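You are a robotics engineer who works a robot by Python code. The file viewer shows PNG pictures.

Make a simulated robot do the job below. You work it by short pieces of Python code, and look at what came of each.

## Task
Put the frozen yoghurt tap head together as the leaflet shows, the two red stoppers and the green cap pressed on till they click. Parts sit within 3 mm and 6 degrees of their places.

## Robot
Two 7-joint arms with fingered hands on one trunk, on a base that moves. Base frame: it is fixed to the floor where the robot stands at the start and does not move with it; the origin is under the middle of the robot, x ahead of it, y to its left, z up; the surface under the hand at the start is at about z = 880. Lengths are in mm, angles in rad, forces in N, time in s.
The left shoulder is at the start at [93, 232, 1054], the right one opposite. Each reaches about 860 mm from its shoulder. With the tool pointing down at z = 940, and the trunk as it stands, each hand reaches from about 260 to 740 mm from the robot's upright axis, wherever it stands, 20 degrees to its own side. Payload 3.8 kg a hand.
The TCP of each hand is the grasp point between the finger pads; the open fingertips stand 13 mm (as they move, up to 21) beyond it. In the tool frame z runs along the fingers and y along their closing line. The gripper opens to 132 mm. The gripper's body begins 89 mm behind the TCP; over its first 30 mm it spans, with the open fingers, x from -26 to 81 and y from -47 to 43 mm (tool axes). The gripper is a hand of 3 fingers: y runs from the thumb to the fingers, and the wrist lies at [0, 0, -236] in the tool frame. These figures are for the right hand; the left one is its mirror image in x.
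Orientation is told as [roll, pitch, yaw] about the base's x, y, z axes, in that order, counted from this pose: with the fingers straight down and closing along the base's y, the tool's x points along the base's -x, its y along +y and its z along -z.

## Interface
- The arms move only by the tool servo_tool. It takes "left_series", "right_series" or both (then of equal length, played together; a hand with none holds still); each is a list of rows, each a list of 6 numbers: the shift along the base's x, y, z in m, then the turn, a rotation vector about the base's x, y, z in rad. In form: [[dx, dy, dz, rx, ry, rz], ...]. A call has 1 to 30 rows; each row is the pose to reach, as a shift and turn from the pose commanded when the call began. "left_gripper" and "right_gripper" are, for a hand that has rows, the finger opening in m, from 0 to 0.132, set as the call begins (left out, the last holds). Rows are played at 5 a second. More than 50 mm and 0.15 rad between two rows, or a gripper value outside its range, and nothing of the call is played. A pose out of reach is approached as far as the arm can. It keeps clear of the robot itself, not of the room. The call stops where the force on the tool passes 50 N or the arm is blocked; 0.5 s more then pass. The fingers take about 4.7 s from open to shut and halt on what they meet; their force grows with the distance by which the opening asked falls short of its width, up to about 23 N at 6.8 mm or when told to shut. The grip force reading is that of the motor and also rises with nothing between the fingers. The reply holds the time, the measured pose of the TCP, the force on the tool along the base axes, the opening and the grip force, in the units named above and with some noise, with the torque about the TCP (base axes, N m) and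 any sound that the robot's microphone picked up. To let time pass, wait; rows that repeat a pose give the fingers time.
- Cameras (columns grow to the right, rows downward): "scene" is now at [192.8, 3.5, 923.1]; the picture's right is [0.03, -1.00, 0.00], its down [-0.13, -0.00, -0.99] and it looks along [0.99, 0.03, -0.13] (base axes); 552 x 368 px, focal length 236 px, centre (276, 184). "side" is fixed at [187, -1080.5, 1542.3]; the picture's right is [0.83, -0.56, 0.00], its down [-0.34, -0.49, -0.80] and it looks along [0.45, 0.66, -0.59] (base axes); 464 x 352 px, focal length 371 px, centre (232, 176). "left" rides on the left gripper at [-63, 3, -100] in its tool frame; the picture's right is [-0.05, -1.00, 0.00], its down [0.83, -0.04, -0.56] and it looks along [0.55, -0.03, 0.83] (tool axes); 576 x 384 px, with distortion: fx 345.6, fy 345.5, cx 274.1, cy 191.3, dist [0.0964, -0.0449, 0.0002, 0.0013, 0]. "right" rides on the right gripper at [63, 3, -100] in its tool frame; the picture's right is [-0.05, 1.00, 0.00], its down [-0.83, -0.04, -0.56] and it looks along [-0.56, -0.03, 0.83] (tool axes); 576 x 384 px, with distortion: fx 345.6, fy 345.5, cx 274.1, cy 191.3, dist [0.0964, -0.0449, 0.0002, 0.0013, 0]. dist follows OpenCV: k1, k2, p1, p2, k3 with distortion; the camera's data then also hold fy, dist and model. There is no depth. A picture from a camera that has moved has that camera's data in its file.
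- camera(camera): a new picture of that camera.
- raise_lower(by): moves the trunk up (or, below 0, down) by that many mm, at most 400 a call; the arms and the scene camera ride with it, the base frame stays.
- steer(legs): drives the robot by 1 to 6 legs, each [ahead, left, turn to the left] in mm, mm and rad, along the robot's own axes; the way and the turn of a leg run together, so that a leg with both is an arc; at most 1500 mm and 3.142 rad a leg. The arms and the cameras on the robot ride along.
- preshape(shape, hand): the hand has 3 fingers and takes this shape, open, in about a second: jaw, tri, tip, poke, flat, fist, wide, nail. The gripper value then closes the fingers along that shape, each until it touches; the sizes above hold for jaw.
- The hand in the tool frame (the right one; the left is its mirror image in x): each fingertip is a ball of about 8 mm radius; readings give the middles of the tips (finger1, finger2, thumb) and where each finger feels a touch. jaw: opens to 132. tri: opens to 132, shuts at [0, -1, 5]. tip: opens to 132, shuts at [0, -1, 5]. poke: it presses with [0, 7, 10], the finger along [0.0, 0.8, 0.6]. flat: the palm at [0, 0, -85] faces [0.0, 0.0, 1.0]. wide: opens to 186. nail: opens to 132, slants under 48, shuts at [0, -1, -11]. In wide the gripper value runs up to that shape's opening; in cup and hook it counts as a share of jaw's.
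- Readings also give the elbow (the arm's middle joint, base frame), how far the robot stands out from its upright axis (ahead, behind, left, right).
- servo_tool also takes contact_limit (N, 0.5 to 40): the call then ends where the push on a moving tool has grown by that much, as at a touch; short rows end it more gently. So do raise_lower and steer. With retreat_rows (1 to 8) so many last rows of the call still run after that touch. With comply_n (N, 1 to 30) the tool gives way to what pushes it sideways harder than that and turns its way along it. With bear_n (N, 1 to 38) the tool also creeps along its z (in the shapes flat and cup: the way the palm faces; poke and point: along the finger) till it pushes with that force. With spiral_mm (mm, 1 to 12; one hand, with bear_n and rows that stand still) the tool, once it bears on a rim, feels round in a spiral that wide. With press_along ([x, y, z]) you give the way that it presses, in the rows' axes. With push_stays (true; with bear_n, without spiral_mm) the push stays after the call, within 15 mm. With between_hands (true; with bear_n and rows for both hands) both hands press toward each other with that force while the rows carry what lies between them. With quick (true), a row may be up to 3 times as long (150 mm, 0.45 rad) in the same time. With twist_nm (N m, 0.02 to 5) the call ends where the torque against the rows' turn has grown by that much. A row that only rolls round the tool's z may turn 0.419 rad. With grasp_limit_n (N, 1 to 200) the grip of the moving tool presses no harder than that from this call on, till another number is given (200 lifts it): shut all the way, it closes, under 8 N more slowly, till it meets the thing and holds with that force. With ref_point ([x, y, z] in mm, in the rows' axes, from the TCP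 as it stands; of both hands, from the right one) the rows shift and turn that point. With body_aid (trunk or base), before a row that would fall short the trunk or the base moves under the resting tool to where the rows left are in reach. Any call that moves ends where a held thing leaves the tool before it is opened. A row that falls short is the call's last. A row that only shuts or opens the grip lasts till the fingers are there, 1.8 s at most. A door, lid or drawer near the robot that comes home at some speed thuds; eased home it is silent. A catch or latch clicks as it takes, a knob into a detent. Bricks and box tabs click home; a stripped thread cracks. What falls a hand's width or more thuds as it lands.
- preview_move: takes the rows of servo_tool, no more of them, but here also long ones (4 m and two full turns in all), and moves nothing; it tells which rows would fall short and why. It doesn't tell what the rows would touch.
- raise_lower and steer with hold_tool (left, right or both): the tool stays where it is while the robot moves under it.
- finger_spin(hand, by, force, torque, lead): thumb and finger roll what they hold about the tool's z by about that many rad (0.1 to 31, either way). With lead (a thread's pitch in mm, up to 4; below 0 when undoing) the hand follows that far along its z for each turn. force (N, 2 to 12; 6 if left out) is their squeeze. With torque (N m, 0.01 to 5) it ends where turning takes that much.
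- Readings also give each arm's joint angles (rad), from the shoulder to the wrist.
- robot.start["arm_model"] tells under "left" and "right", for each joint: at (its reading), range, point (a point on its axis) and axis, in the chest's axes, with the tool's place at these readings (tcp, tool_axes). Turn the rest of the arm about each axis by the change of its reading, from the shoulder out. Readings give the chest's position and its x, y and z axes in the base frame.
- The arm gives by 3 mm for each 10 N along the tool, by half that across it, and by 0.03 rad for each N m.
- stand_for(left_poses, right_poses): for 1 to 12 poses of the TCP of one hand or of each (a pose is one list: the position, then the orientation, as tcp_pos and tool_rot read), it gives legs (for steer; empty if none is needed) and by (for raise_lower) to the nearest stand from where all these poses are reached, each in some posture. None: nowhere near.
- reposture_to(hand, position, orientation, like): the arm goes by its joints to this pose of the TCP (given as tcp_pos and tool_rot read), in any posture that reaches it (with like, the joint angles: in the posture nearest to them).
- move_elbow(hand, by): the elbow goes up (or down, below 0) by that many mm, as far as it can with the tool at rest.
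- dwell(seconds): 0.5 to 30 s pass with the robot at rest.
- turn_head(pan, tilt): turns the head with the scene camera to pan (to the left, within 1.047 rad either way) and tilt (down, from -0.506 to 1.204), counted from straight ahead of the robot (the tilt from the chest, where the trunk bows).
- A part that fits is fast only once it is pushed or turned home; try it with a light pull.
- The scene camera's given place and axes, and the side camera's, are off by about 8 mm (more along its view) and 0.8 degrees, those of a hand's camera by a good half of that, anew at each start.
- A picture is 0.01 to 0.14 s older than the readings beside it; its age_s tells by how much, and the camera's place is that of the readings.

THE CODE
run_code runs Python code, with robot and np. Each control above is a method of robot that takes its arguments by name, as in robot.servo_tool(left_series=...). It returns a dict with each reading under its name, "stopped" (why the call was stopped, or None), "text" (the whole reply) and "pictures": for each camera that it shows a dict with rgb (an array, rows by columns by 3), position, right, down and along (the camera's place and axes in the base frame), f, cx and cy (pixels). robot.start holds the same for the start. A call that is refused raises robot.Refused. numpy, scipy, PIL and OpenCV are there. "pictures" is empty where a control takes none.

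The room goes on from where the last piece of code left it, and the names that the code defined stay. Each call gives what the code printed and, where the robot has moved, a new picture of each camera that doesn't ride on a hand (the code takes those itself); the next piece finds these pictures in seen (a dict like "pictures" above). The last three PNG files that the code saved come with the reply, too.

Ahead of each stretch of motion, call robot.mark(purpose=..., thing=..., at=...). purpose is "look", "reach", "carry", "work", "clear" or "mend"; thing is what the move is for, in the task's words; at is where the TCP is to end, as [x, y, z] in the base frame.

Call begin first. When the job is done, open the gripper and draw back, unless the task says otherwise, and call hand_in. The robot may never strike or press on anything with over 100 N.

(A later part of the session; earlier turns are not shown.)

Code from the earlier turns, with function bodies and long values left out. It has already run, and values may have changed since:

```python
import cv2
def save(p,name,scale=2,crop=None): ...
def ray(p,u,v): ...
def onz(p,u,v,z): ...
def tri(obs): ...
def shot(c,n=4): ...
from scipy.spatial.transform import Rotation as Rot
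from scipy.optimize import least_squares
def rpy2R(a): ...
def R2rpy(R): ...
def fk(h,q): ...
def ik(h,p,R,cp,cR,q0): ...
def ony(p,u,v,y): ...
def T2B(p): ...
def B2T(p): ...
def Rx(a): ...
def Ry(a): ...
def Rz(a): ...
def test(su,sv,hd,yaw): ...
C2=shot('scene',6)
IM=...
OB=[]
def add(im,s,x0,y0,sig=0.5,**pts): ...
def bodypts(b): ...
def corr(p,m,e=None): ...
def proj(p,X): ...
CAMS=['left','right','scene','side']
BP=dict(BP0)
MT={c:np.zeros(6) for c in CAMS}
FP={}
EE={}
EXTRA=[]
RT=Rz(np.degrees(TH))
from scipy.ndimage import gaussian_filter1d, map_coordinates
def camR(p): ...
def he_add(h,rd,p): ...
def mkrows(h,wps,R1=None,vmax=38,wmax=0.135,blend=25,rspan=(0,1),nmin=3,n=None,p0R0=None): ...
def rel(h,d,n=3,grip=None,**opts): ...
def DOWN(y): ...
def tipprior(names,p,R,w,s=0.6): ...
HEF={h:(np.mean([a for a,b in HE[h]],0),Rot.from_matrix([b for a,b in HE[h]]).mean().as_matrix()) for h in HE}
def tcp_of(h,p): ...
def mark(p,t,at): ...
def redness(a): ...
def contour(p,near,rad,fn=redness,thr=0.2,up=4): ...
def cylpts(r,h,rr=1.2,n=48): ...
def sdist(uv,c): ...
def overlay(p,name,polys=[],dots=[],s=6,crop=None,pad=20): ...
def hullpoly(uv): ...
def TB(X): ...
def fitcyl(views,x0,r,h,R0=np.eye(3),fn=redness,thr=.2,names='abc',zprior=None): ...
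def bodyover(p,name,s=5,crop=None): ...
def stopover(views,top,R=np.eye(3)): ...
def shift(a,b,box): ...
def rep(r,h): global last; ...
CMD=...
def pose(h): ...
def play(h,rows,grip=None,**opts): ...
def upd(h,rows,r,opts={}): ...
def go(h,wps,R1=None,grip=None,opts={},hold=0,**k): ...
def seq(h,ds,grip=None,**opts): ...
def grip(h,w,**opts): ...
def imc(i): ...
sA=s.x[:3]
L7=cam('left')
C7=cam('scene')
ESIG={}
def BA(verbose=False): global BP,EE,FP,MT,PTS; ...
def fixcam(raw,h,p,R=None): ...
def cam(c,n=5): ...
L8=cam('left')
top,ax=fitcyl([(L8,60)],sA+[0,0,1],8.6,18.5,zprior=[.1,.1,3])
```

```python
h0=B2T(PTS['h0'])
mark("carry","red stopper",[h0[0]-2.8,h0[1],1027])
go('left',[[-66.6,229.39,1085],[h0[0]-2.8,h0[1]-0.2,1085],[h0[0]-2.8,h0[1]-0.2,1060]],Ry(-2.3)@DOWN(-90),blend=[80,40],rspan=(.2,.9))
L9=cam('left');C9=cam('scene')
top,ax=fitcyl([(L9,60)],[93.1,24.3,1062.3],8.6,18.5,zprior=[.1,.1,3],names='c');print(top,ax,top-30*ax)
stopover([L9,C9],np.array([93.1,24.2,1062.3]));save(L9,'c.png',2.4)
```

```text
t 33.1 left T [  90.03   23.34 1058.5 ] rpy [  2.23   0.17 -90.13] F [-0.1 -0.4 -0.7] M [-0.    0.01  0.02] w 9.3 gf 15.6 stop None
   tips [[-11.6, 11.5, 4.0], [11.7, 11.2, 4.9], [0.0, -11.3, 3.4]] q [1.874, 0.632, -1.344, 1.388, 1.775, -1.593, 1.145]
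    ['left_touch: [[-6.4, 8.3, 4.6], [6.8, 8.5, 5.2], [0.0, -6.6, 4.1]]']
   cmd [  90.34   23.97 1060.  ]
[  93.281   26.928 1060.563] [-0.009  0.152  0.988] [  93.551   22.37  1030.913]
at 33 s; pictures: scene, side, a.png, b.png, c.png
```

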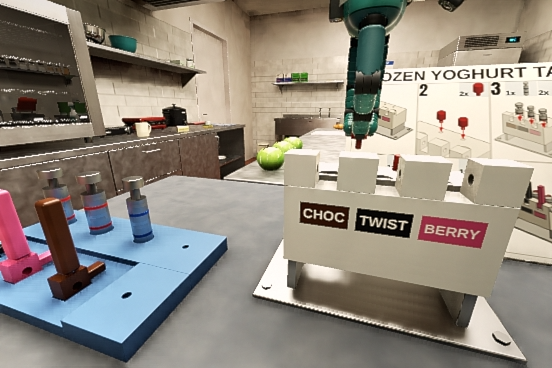

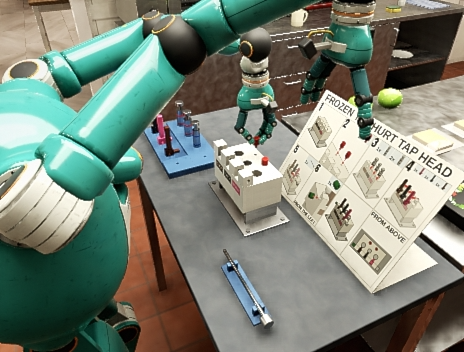

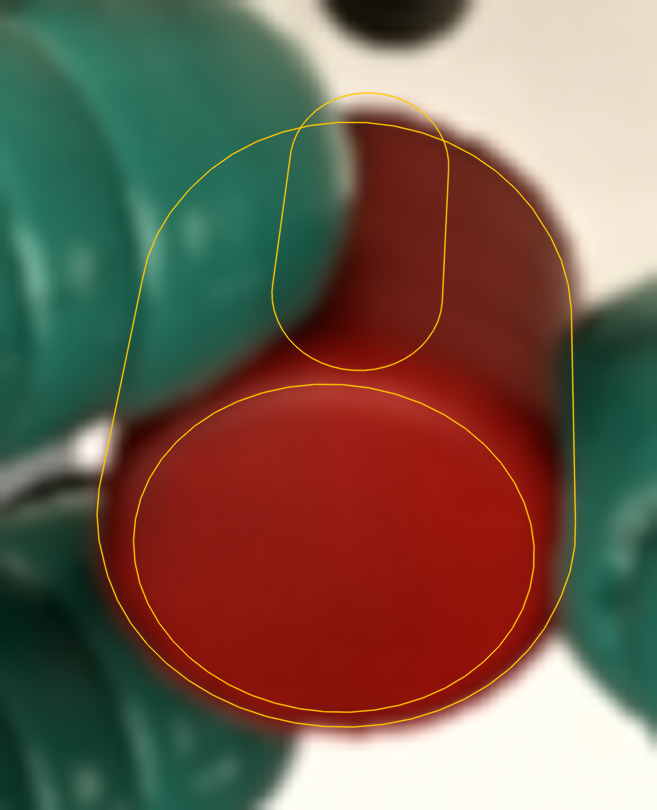

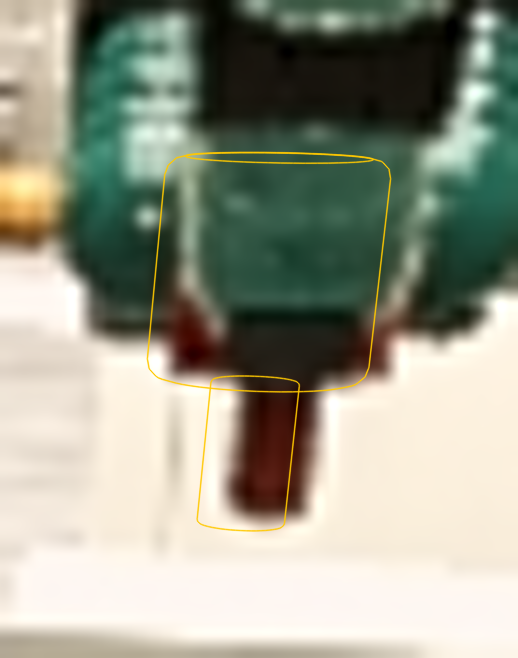

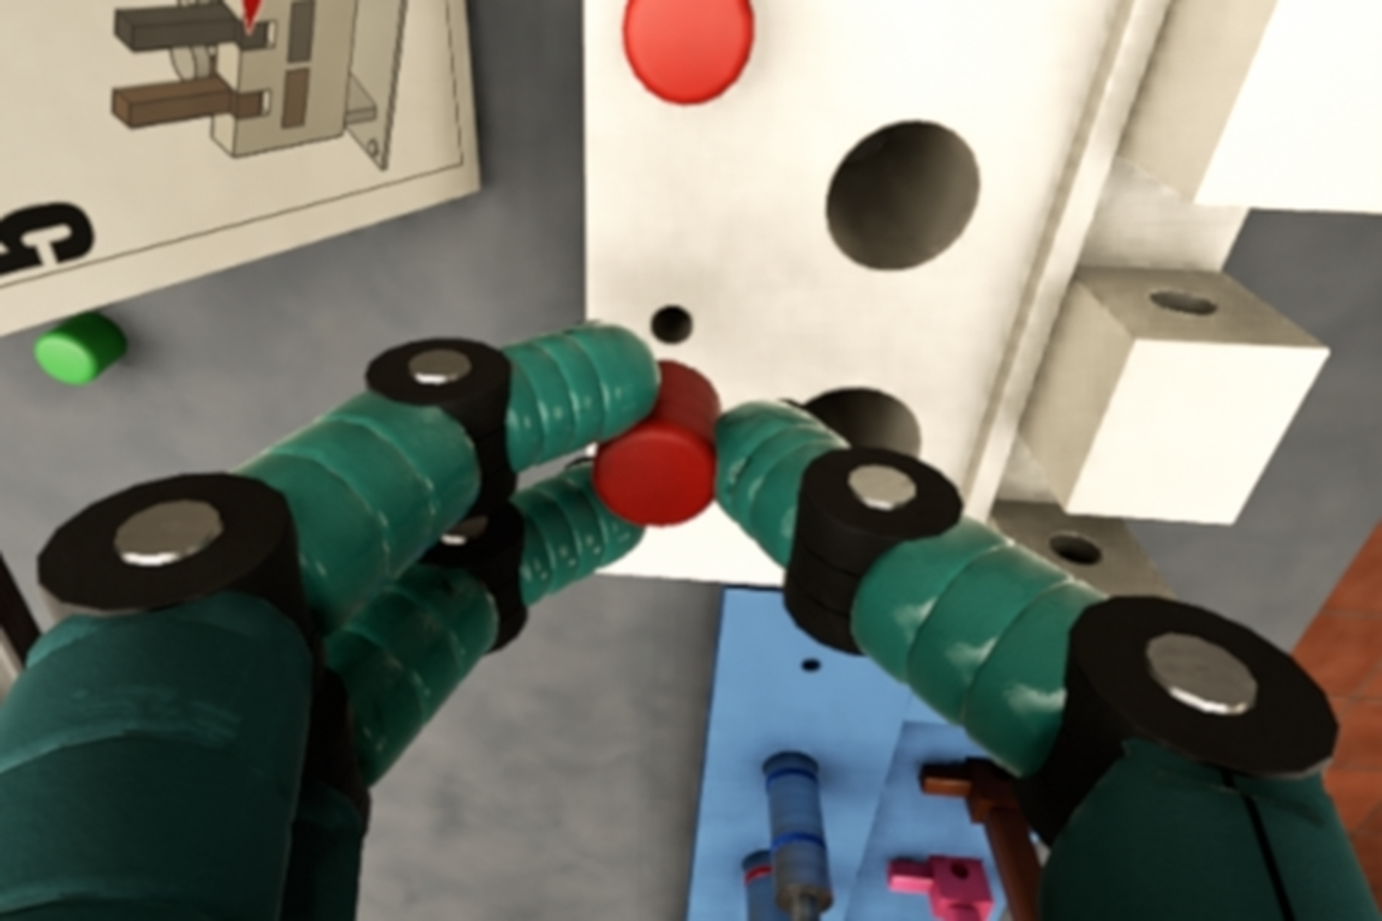

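```python
def bodyR(): return Rz(np.degrees(BP['yaw'])),np.array([BP['ox'],BP['oy'],BP['oz']])
def boxes():
    b=BP;ys=[b['W'],b['pit']+b['sw'],b['pit']-b['sw'],b['sw'],-b['sw'],-b['pit']+b['sw'],-b['pit']-b['sw'],-b['W']]
    return [((0,-b['W'],-b['H']),(b['D'],b['W'],0))]+[((0,ys[i+1],0),(b['ed'],ys[i],b['eh'])) for i in(0,2,4,6)]
def visible(p,X):
    R,o=bodyR();c=(p['position']-o)@R;Y=(X-o)@R;d=c-Y;vis=np.ones(len(X),bool)
    for lo,hi in boxes():
        lo=np.array(lo)+.25;hi=np.array(hi)-.25
        t1=(lo-Y)/d;t2=(hi-Y)/d;tn=np.minimum(t1,t2).max(1);tf=np.maximum(t1,t2).min(1)
        vis&=~((tf>tn)&(tf>0))
    return vis
def seg(a,b,step=2,m=1.5):
    a,b=np.array(a,float),np.array(b,float);L=np.linalg.norm(b-a);d=(b-a)/L;t=np.arange(m,L-m+1e-6,step)
    return a+np.outer(t,d),np.tile(d,(len(t),1))
def circ(c,r,e1=(1,0,0),e2=(0,1,0),n=36):
    a=np.linspace(0,2*np.pi,n,endpoint=False);e1,e2=np.array(e1,float),np.array(e2,float)
    return c+r*(np.outer(np.cos(a),e1)+np.outer(np.sin(a),e2)),np.outer(-np.sin(a),e1)+np.outer(np.cos(a),e2)
OPEN={'h0':3.9,'b0':15.2,'b1':13.2,'b2':15.2}
def bodyedges():
    E=[];P=PTS
    for a,b in [('tFL','bFL'),('tFR','bFR'),('bFL','bFR'),('tBL','tBR'),('eb0','tBL'),('eb7','tBR'),('tBL','bBL'),('tBR','bBR'),('bFL','bBL'),('bFR','bBR'),('ef1','ef2'),('ef3','ef4'),('ef5','ef6')]: E.append(seg(P[a],P[b],3))
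    for i in (0,2,4,6): E+=[seg(P[f'eF{i}'],P[f'eF{i+1}']),seg(P[f'eB{i}'],P[f'eB{i+1}'])]
    for i in range(8): E+=[seg(P[f'eF{i}'],P[f'eB{i}']),seg(P[f'eF{i}'],P[f'ef{i}'])]
    for i in range(3):
        for a,b in ['ab','bc','cd','da']: E.append(seg(P[f'l{i}{a}'],P[f'l{i}{b}']))
    for n,r in OPEN.items(): E.append(circ(P[n],r,n=int(12+2*r)))
    return np.concatenate([e[0] for e in E]),np.concatenate([e[1] for e in E])
def tealmask(p):
    a=p['rgb'].astype(float);m=((a[...,1]>a[...,0]*1.35+4)&(a[...,1]>a[...,2]*.95)&(a[...,2]>a[...,0])).astype(np.uint8)
    m=cv2.morphologyEx(m,cv2.MORPH_OPEN,np.ones((3,3)));m=cv2.morphologyEx(m,cv2.MORPH_CLOSE,np.ones((15,15)));return cv2.dilate(m,np.ones((7,7)))>0
def findedges(p,X,T,rng=3,ming=6,mask=None):
    uv=proj(p,X);t=proj(p,X+.2*T)-uv;t/=np.linalg.norm(t,axis=1)[:,None]+1e-12;n=np.c_[-t[:,1],t[:,0]]
    H,W=p['rgb'].shape[:2];ok=(uv[:,0]>4)&(uv[:,0]<W-4)&(uv[:,1]>4)&(uv[:,1]<H-4)&((X-p['position'])@p['along']>20)
    s=np.arange(-rng-1.5,rng+1.51,.125);Q=uv[:,None]+s[None,:,None]*n[:,None]-.5
    prof=np.stack([map_coordinates(p['rgb'][...,k],[Q[...,1],Q[...,0]],order=1,mode='nearest') for k in range(3)],-1)
    g=np.linalg.norm(gaussian_filter1d(prof,5,axis=1,order=1),axis=-1)*8
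    g[:,np.abs(s)>rng+.2]=0;k=g.argmax(1);gm=g.max(1);ok&=(gm>ming)&(np.abs(s[k])<rng)
    if mask is not None: ok&=~mask[np.clip(uv[:,1].astype(int),0,H-1),np.clip(uv[:,0].astype(int),0,W-1)]
    return uv+s[k][:,None]*n,n,ok
def localize(p,name=None,sp=1.5,sr=3.,piv=None,quiet=False,edges=None):
    X,T=edges or bodyedges();v=visible(p,X);X,T=X[v],T[v];mask=tealmask(p);e=np.zeros(6)
    for rng in (4,2.5,1.5):
        c,n,ok=findedges(corr(p,e),X,T,rng,mask=mask)
        f=lambda e:np.r_[((proj(corr(p,e),X[ok])-c[ok])*n[ok]).sum(1)/.5,e[:3]/sp*2,e[3:]/sr*2]
        def loss(z):
            r=np.stack([np.log1p(z),1/(1+z),-1/(1+z)**2]);r[0,-6:]=z[-6:];r[1,-6:]=1;r[2,-6:]=0;return r
        s=least_squares(f,e,loss=loss,f_scale=rng/1.5);e=s.x
    q=corr(p,e)
    if not quiet: print('loc n',ok.sum(),'med',np.median(np.abs(s.fun[:-6])*.5).round(2),'dpos',((q['position']-p['position'])@RT).round(2),'drot mrad',((camR(p)@e[3:])@RT).round(1))
    if name: overlay(q,name,[],[c[ok]],s=5)
    return q
def truetcp(q,h):
    m=MT[h];Rc=camR(q)@Rot.from_rotvec(m[3:]/1000).as_matrix().T;pos=q['position']-Rc@m[:3];R=Rc@HEF[h][1].T
    return B2T(pos-R@HEF[h][0]),RT.T@R
L9l=localize(L9,'a.png');C9l=localize(C9,'b.png');print(truetcp(L9l,'left')[0])
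stopover([L9l,C9l],np.array([93.1,24.2,1062.3]));localize(L9,'c.png')
```

```text
loc n 155 med 0.21 dpos [-0.07 -0.83 -0.61] drot mrad [-1.3 -2.1 -1.8]
loc n 654 med 0.25 dpos [ 0.54  0.32 -0.1 ] drot mrad [-0.7 -0.9 -0.1]
[  90.593   23.008 1059.305]
loc n 155 med 0.21 dpos [-0.07 -0.83 -0.61] drot mrad [-1.3 -2.1 -1.8]
at 33 s; pictures: a.png, b.png, c.png
```

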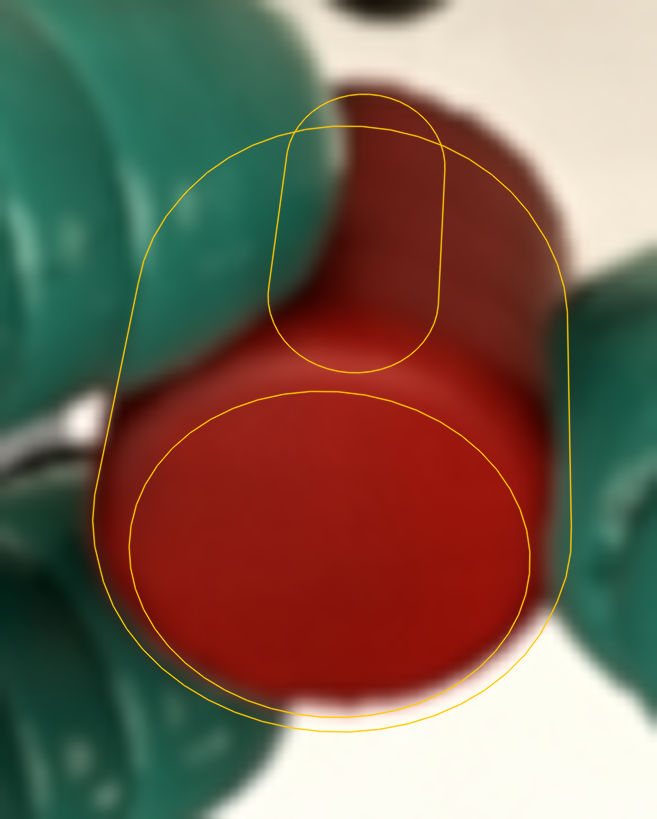

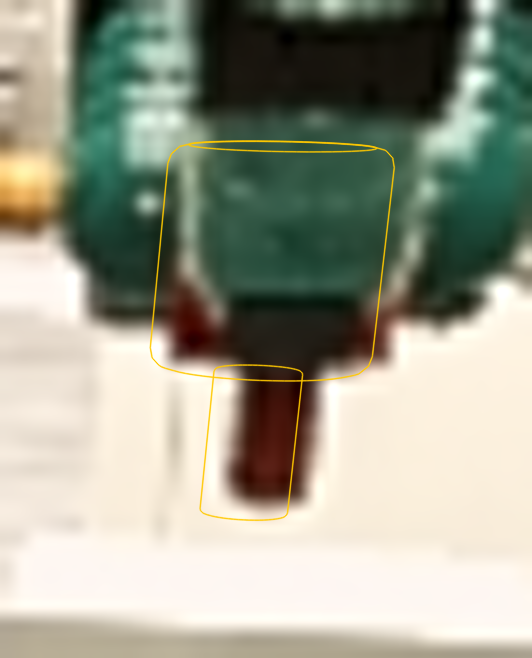

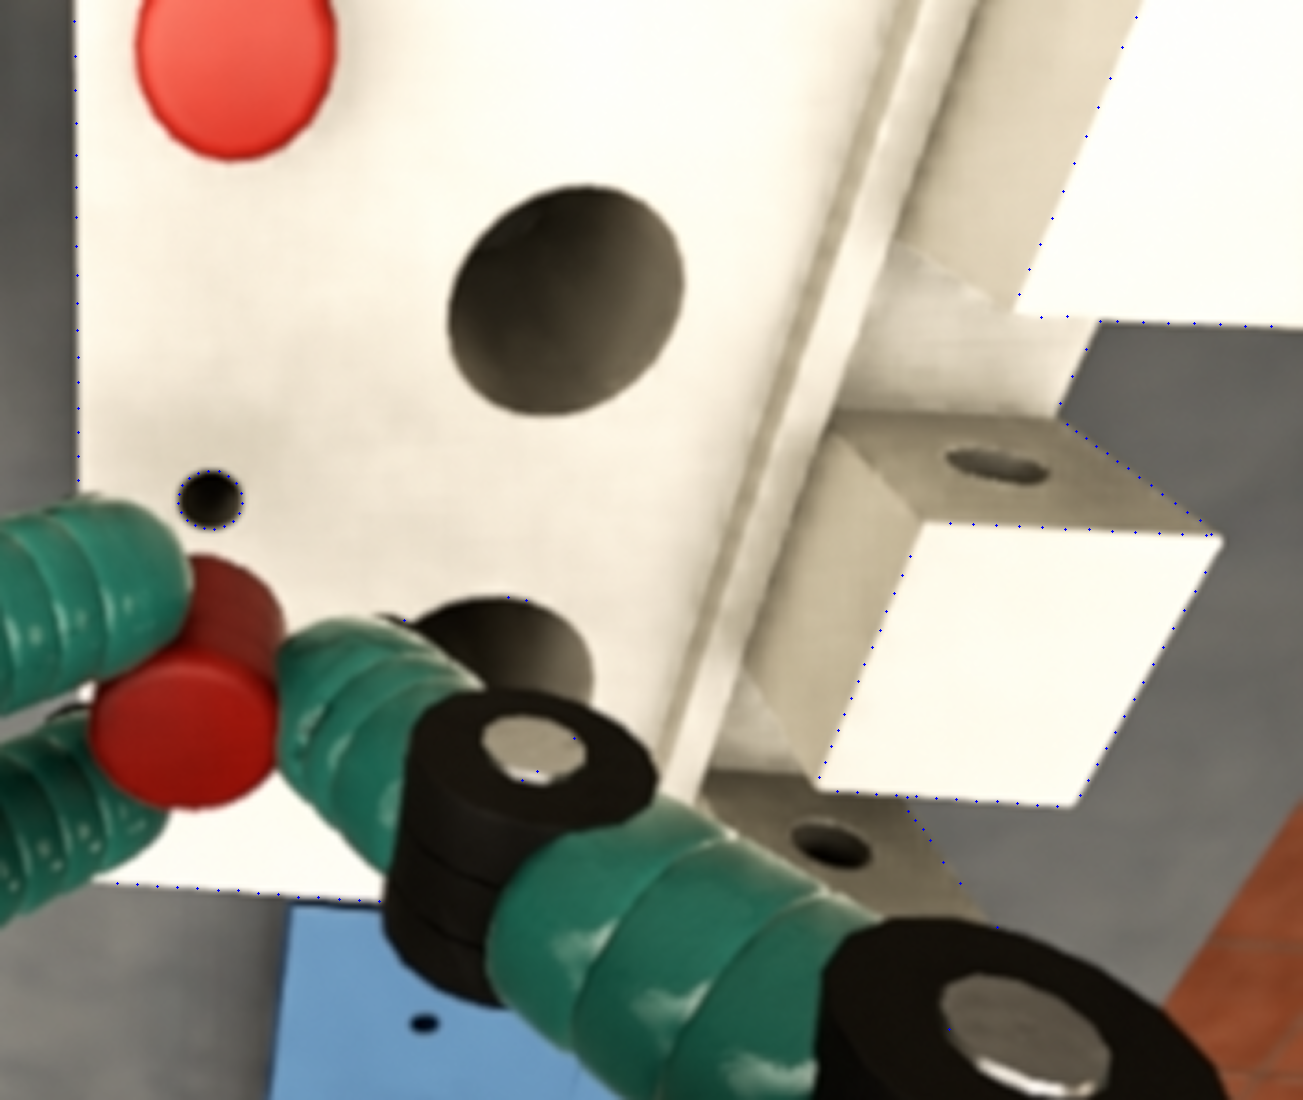

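```python
mark("work","red stopper",[90.1,25.7,1025])
seq('left',[(-.1,.6,-4),(-.2,1.3,-9),(-.2,1.7,-14),(-.2,1.7,-19)]+[(-.2,1.7,-z) for z in (22,24.5,27,29.5,32,34,35.5,36.5)],contact_limit=9)
```

```text
t 35.8 left T [  90.28   23.69 1026.5 ] rpy [  2.35   0.06 -90.13] F [-0.1 -0.2  4.7] M [-0.02 -0.03 -0.01] w 9.3 gf 14.8 stop None
   tips [[-11.6, 11.5, 4.0], [11.7, 11.2, 4.9], [0.0, -11.3, 3.4]] q [1.836, 0.634, -1.386, 1.426, 1.745, -1.525, 1.162]
    ['left_touch: [[-7.6, 7.6, 4.2], [7.0, 7.5, 4.8], [0.4, -6.5, 4.2]]', 'heard: snap']
   cmd [  90.14   25.67 1023.5 ]
at 36 s; pictures: scene, side
```

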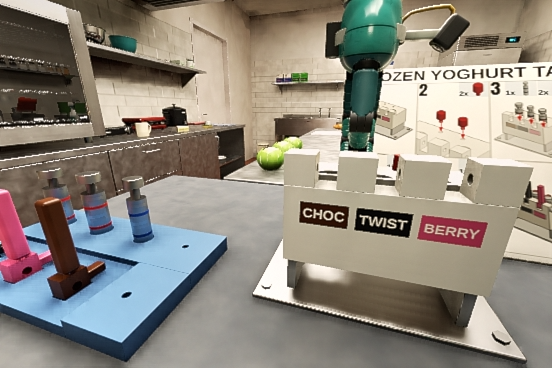

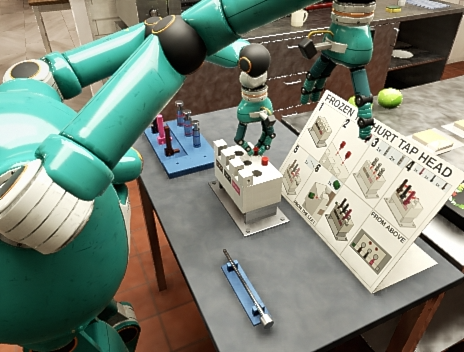

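```python
seq('left',[(0,0,2.2),(0,0,4.3),(0,0,4.3)])
def fitcirc(p,c,r,e1=(1,0,0),e2=(0,1,0),rngs=(6,3,2)):
    e1,e2=RT@np.array(e1,float),RT@np.array(e2,float);x=np.array([0,0,r],float);mask=tealmask(p)
    for rng in rngs:
        X,T=circ(c+x[0]*e1+x[1]*e2,x[2],e1,e2,n=72);cc,n,ok=findedges(p,X,T,rng,mask=mask)
        f=lambda x:((proj(p,circ(c+x[0]*e1+x[1]*e2,x[2],e1,e2,n=72)[0][ok])-cc[ok])*n[ok]).sum(1)
        s=least_squares(f,x,loss='cauchy',f_scale=.5);x=s.x
    return B2T(c+x[0]*e1+x[1]*e2).round(2),round(x[2],2),ok.sum(),np.median(np.abs(s.fun)).round(2)
L5l=localize(imc('L5'))
print('b2',fitcirc(L5l,PTS['b2'],14.5),'b1',fitcirc(L9l,PTS['b1'],12),'h0',fitcirc(L9l,PTS['h0'],3.8))
print('eh',fitcirc(L9l,PTS['eh3'],4,(1,0,0),(0,0,1),(3,2)),fitcirc(L5l,PTS['eh5'],4,(1,0,0),(0,0,1),(3,2)),fitcirc(C9l,PTS['eh6'],4,(1,0,0),(0,0,1),(3,2)))
def pistover(p,name,c,r,zs,R=np.eye(3),s=8):
    return overlay(p,name,[proj(p,TB(circ(np.array([0,0,z]),rr,n=48)[0]@R.T+c)) for z,rr in zs],s=s,pad=12)
pistover(imc('C3'),'a.png',B2T(FP['pB']),11.5,[(0,11.5),(-10,11.5),(-26,11.5),(-88.4,12)],s=12)
pistover(imc('L3'),'b.png',B2T(FP['pB']),11.5,[(0,11.5),(-10,11.5),(-26,11.5),(-88.4,12)])
pistover(imc('C2'),'c.png',B2T(FP['pR1']),14,[(0,14),(-10,14),(-26,14),(-88.4,14.5)],s=12)
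```

```text
t 36.4 left T [  91.5   24.9 1025.7] rpy [  2.23   0.23 -90.13] F [ 1.6 -2.1 -3.6] M [ 0.01 -0.02 -0.01] w 9.2 gf 15.6 stop None
   tips [[-11.6, 11.5, 4.0], [11.7, 11.2, 4.9], [0.0, -11.3, 3.4]] q [1.838, 0.635, -1.384, 1.426, 1.749, -1.531, 1.161]
    ['left_touch: [[-7.0, 8.1, 3.9], [7.3, 8.3, 5.1], [0.4, -5.3, 3.5]]']
   cmd [  90.14   25.67 1027.8 ]
loc n 203 med 0.27 dpos [-0.44 -0.11 -0.17] drot mrad [-0.4 -2.6 -0.3]
b2 (array([  55.93,  -50.92, 1010.52]), np.float64(14.27), np.int64(72), np.float64(0.12)) b1 (array([  56.01,   -0.88, 1010.52]), np.float64(12.27), np.int64(72), np.float64(0.11)) h0 (array([  93.02,   24.11, 1010.52]), np.float64(3.86), np.int64(72), np.float64(0.12))
eh (array([  13.97,    8.81, 1025.47]), np.float64(4.38), np.int64(72), np.float64(0.12)) (array([  13.82,  -41.24, 1025.41]), np.float64(4.4), np.int64(72), np.float64(0.15)) (array([  14.07,  -60.39, 1025.92]), np.float64(4.13), np.int64(72), np.float64(0.14))
at 36 s; pictures: scene, side, a.png, b.png, c.png
```

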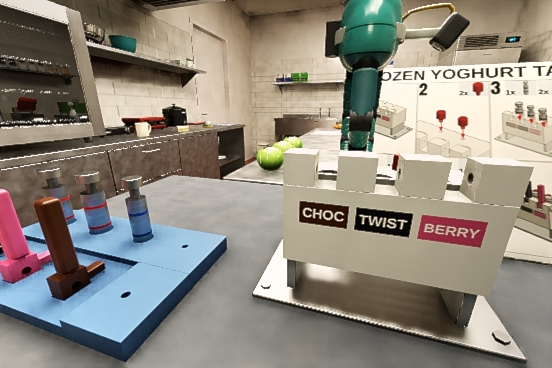

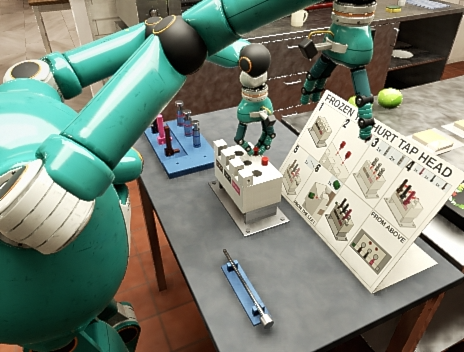

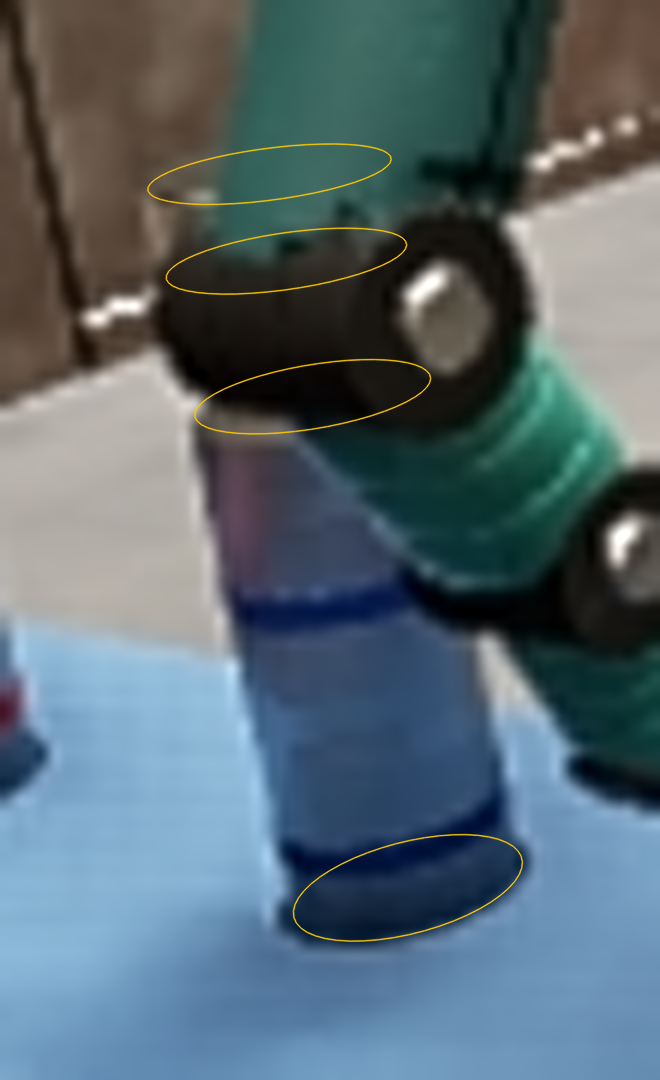

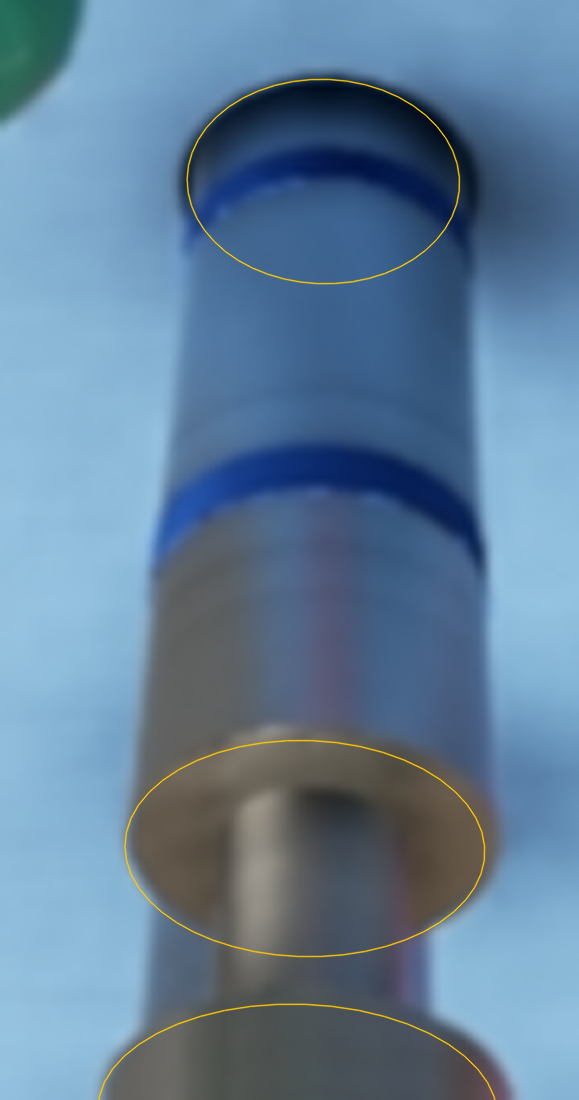

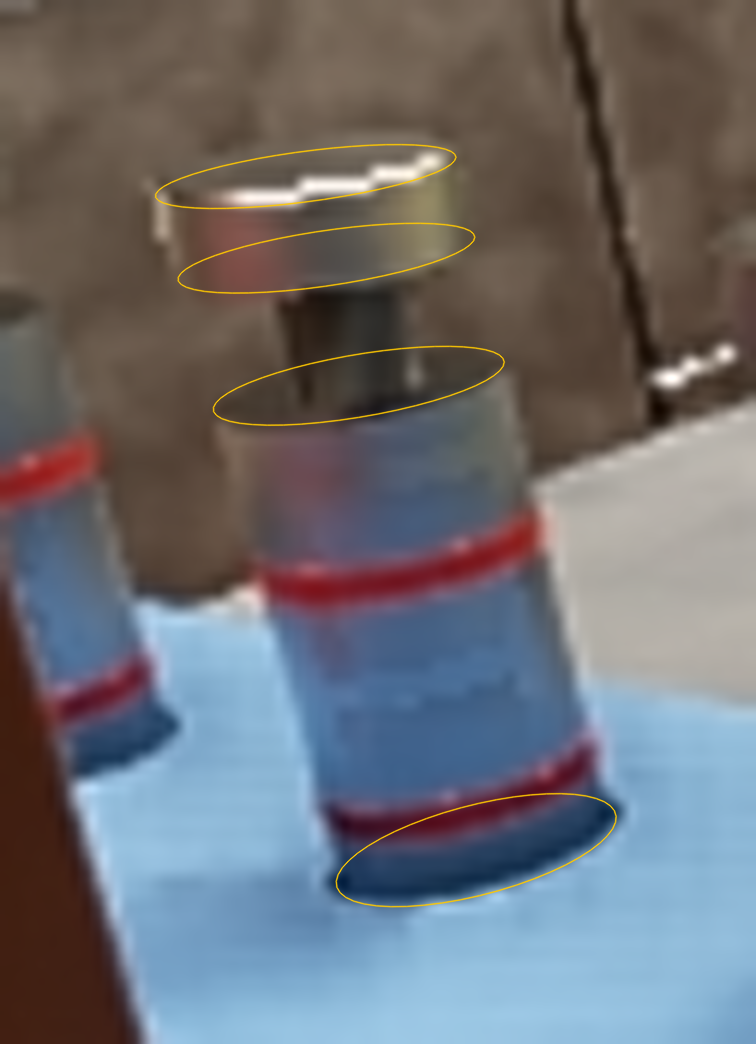

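```python
OPEN={'b0':14.3,'b1':12.3,'b2':14.3}
mark("clear","red stopper",[90.1,25.7,1060])
grip('left',22)
q=localize(cam('left',3));tp=truetcp(q,'left');print(tp[0],np.degrees(R2rpy(tp[1])))
CMD['left'][0]+=0.6*(tp[0]-CMD['left'][0]).clip(-1.5,1.5)
tg=[26.7-1.7,299.3,989.3]
mark("reach","piston with blue rings",tg)
c=CMD['left'][0]
go('left',[[c[0],c[1],1070],[tg[0],tg[1],1055],tg],DOWN(-90),grip=36,blend=[30,50],rspan=(.1,.7))
La=cam('left');Ca=cam('scene')
pistover(La,'a.png',np.array([26.7,299.3,990.3]),12,[(0,12),(-11,12),(-26,12),(-88.4,12.6)])
pistover(Ca,'b.png',np.array([26.7,299.3,990.3]),12,[(0,12),(-11,12),(-26,12),(-88.4,12.6)],s=10)
```

```text
t 38.5 left T [  91.49   24.99 1025.7 ] rpy [  2.23   0.17 -90.24] F [-0.6  0.   0.3] M [-0.01  0.01 -0.03] w 21.9 gf 0.0 stop None
   tips [[-12.3, 19.0, 4.6], [12.1, 18.7, 6.0], [-0.2, -19.5, 3.7]] q [1.838, 0.634, -1.384, 1.424, 1.747, -1.531, 1.161]
    ['left_mean force: [0.04, -0.36, -0.02]', 'right_mean force: [-0.07, -0.11, -0.04]']
   cmd [  90.14   25.67 1027.8 ]
loc n 112 med 0.15 dpos [ 0.17 -1.12 -1.86] drot mrad [-1.   0.7 -2.1]
[  90.381   24.458 1025.876] [  2.261  -0.057 -90.119]
t 41.5 left T [ 24.54 299.84 991.3 ] rpy [  0.23   0.11 -90.3 ] F [-0.9  0.3 -0.8] M [-0.04  0.   -0.02] w 35.7 gf 0.2 stop None
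   tips [[-12.0, 25.1, 5.9], [13.0, 25.9, 6.6], [-0.1, -26.4, 3.2]] q [1.559, 1.401, -1.353, 1.909, 1.735, -1.454, 0.831]
   cmd [ 25.  299.3 989.3]
at 42 s; pictures: scene, side, a.png, b.png
```

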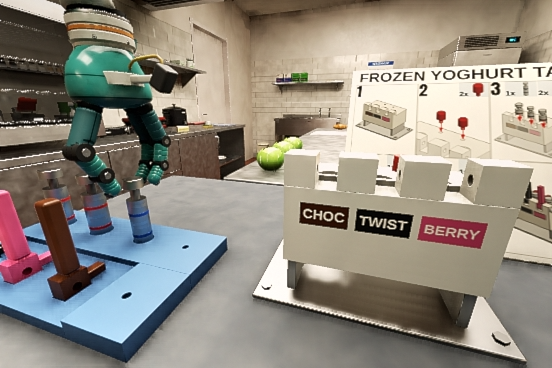

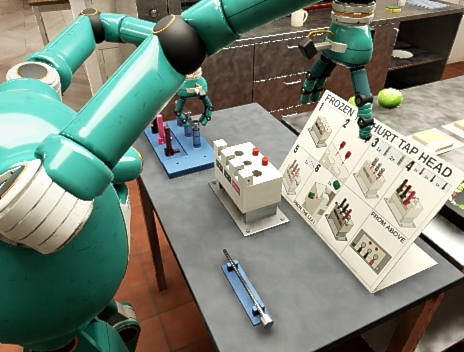

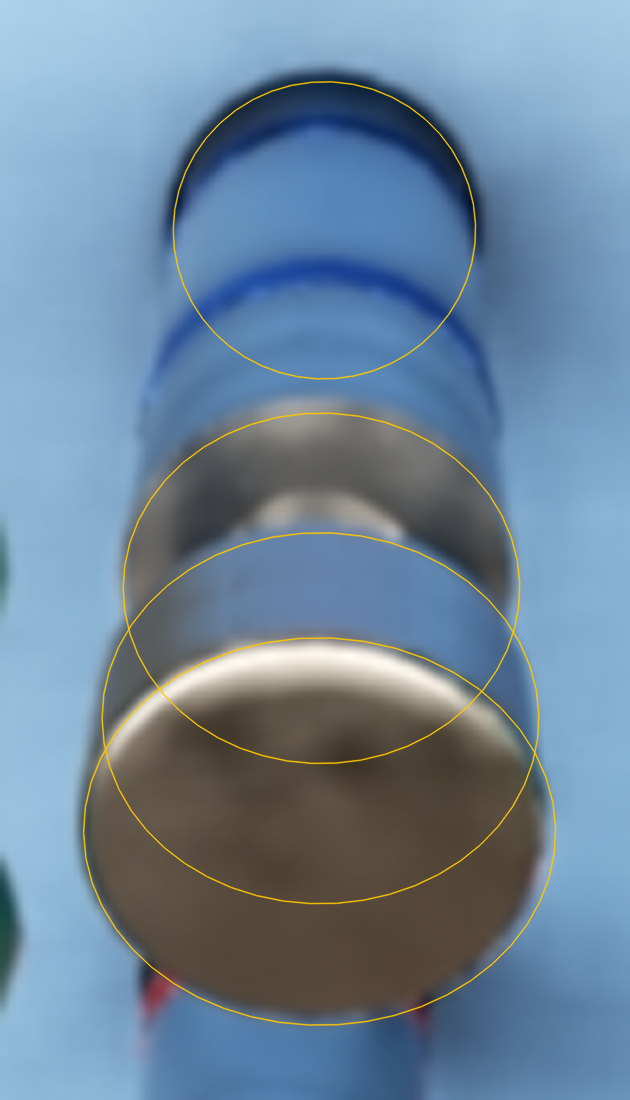

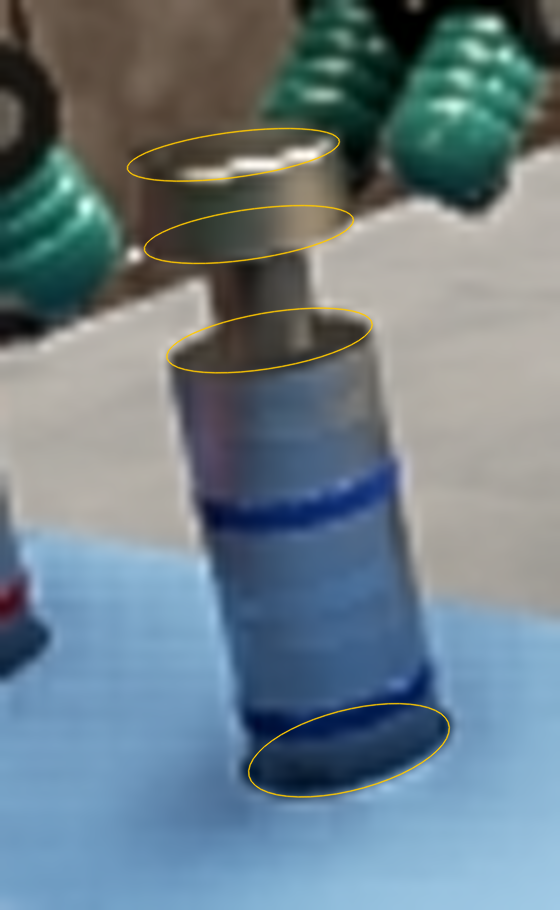

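```python
seq('left',[(0.2,-0.3,-1.3)],grip=0,grasp_limit_n=15)
if last['left_grip_force']<10: grip('left',0)
Lb=cam('left');Cb=cam('scene')
pistover(Lb,'a.png',np.array([26.7,299.3,990.3]),12,[(0,12),(-11,12),(-26,12),(-88.4,12.6)])
pistover(Cb,'b.png',np.array([26.7,299.3,990.3]),12,[(0,12),(-11,12),(-26,12),(-88.4,12.6)],s=10)
```

```text
t 42.2 left T [ 25.46 299.79 988.5 ] rpy [  0.17   0.   -90.24] F [0.5 0.2 0.5] M [-0.   -0.04 -0.02] w 22.5 gf 0.3 stop None
   tips [[-12.2, 18.8, 5.6], [11.6, 18.7, 6.3], [-0.4, -21.6, 4.1]] q [1.555, 1.398, -1.354, 1.904, 1.731, -1.45, 0.829]
   cmd [ 25.2 299.  988. ]
t 43.0 left T [ 25.12 299.43 988.2 ] rpy [  0.17   0.   -90.24] F [ 0.1 -0.1  0.1] M [-0.04 -0.03 -0.04] w 14.2 gf 13.0 stop None
   tips [[-12.0, 14.4, 5.6], [11.6, 14.4, 4.1], [-0.1, -18.8, 3.9]] q [1.555, 1.398, -1.354, 1.906, 1.731, -1.45, 0.831]
    ['left_mean force: [0.01, -0.25, 0.34]', 'left_touch: [[-8.8, 8.8, 4.5], [7.6, 9.0, 4.6], [-0.1, -11.1, 3.9]]', 'right_mean force: [0.09, 0.07, 0.22]']
   cmd [ 25.2 299.  988. ]
at 43 s; pictures: scene, side, a.png, b.png
```

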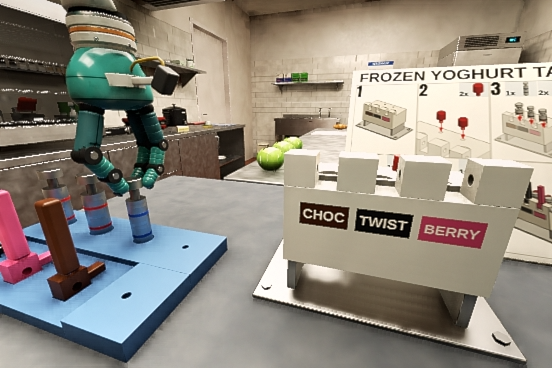

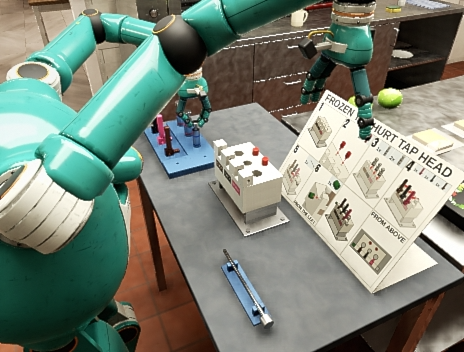

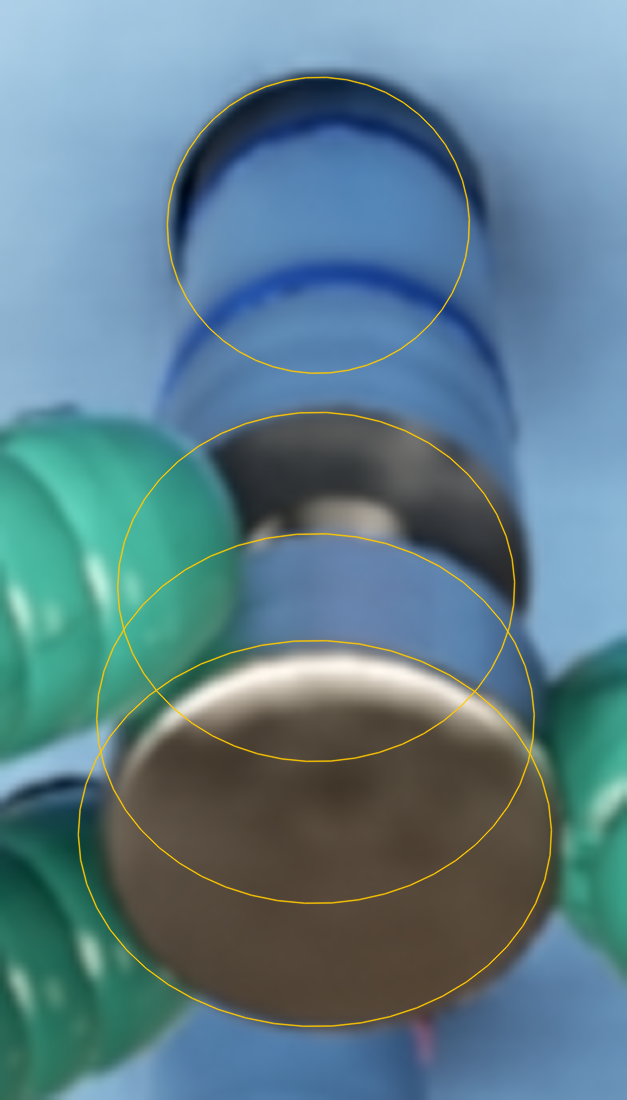

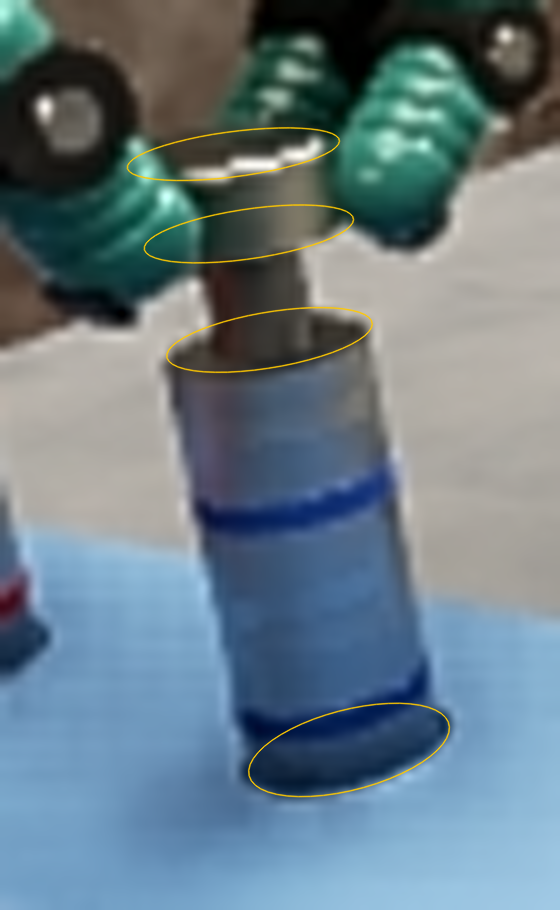

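```python
b1=np.array([56.0,-0.87]);b2=np.array([55.93,-50.92]);b0=np.array([56.07,49.18])
mark("carry","piston with blue rings",[b1[0]-1,b1[1],1042])
go('left',[[25.2,299,1165],[b1[0]-1,b1[1],1165],[b1[0]-1,b1[1],1144]],blend=[110,40])
Lc=localize(cam('left'));Cc=localize(cam('scene'))
save(Lc,'a.png',5,(170,0,400,260));save(Cc,'b.png',7,(320,20,460,180))
```

```text
t 46.5 left T [  55.2    -1.83 1145.8 ] rpy [ -0.     0.34 -90.07] F [-0.5  0.4 -1.6] M [ 0.01  0.   -0.02] w 13.8 gf 14.9 stop None
   tips [[-12.0, 14.4, 5.6], [11.6, 13.9, 6.3], [0.4, -18.0, 3.8]] q [2.037, 0.607, -1.306, 1.33, 1.934, -1.721, 1.185]
    ['left_touch: [[-8.3, 9.2, 5.2], [7.4, 8.9, 4.9], [0.8, -10.4, 3.9]]']
   cmd [  55.     -0.87 1144.  ]
loc n 218 med 0.15 dpos [-0.24 -0.57  0.16] drot mrad [-0.4 -1.6 -2. ]
loc n 666 med 0.25 dpos [ 0.58  0.3  -0.11] drot mrad [-0.8 -0.4 -0.8]
at 47 s; pictures: scene, side, a.png, b.png
```

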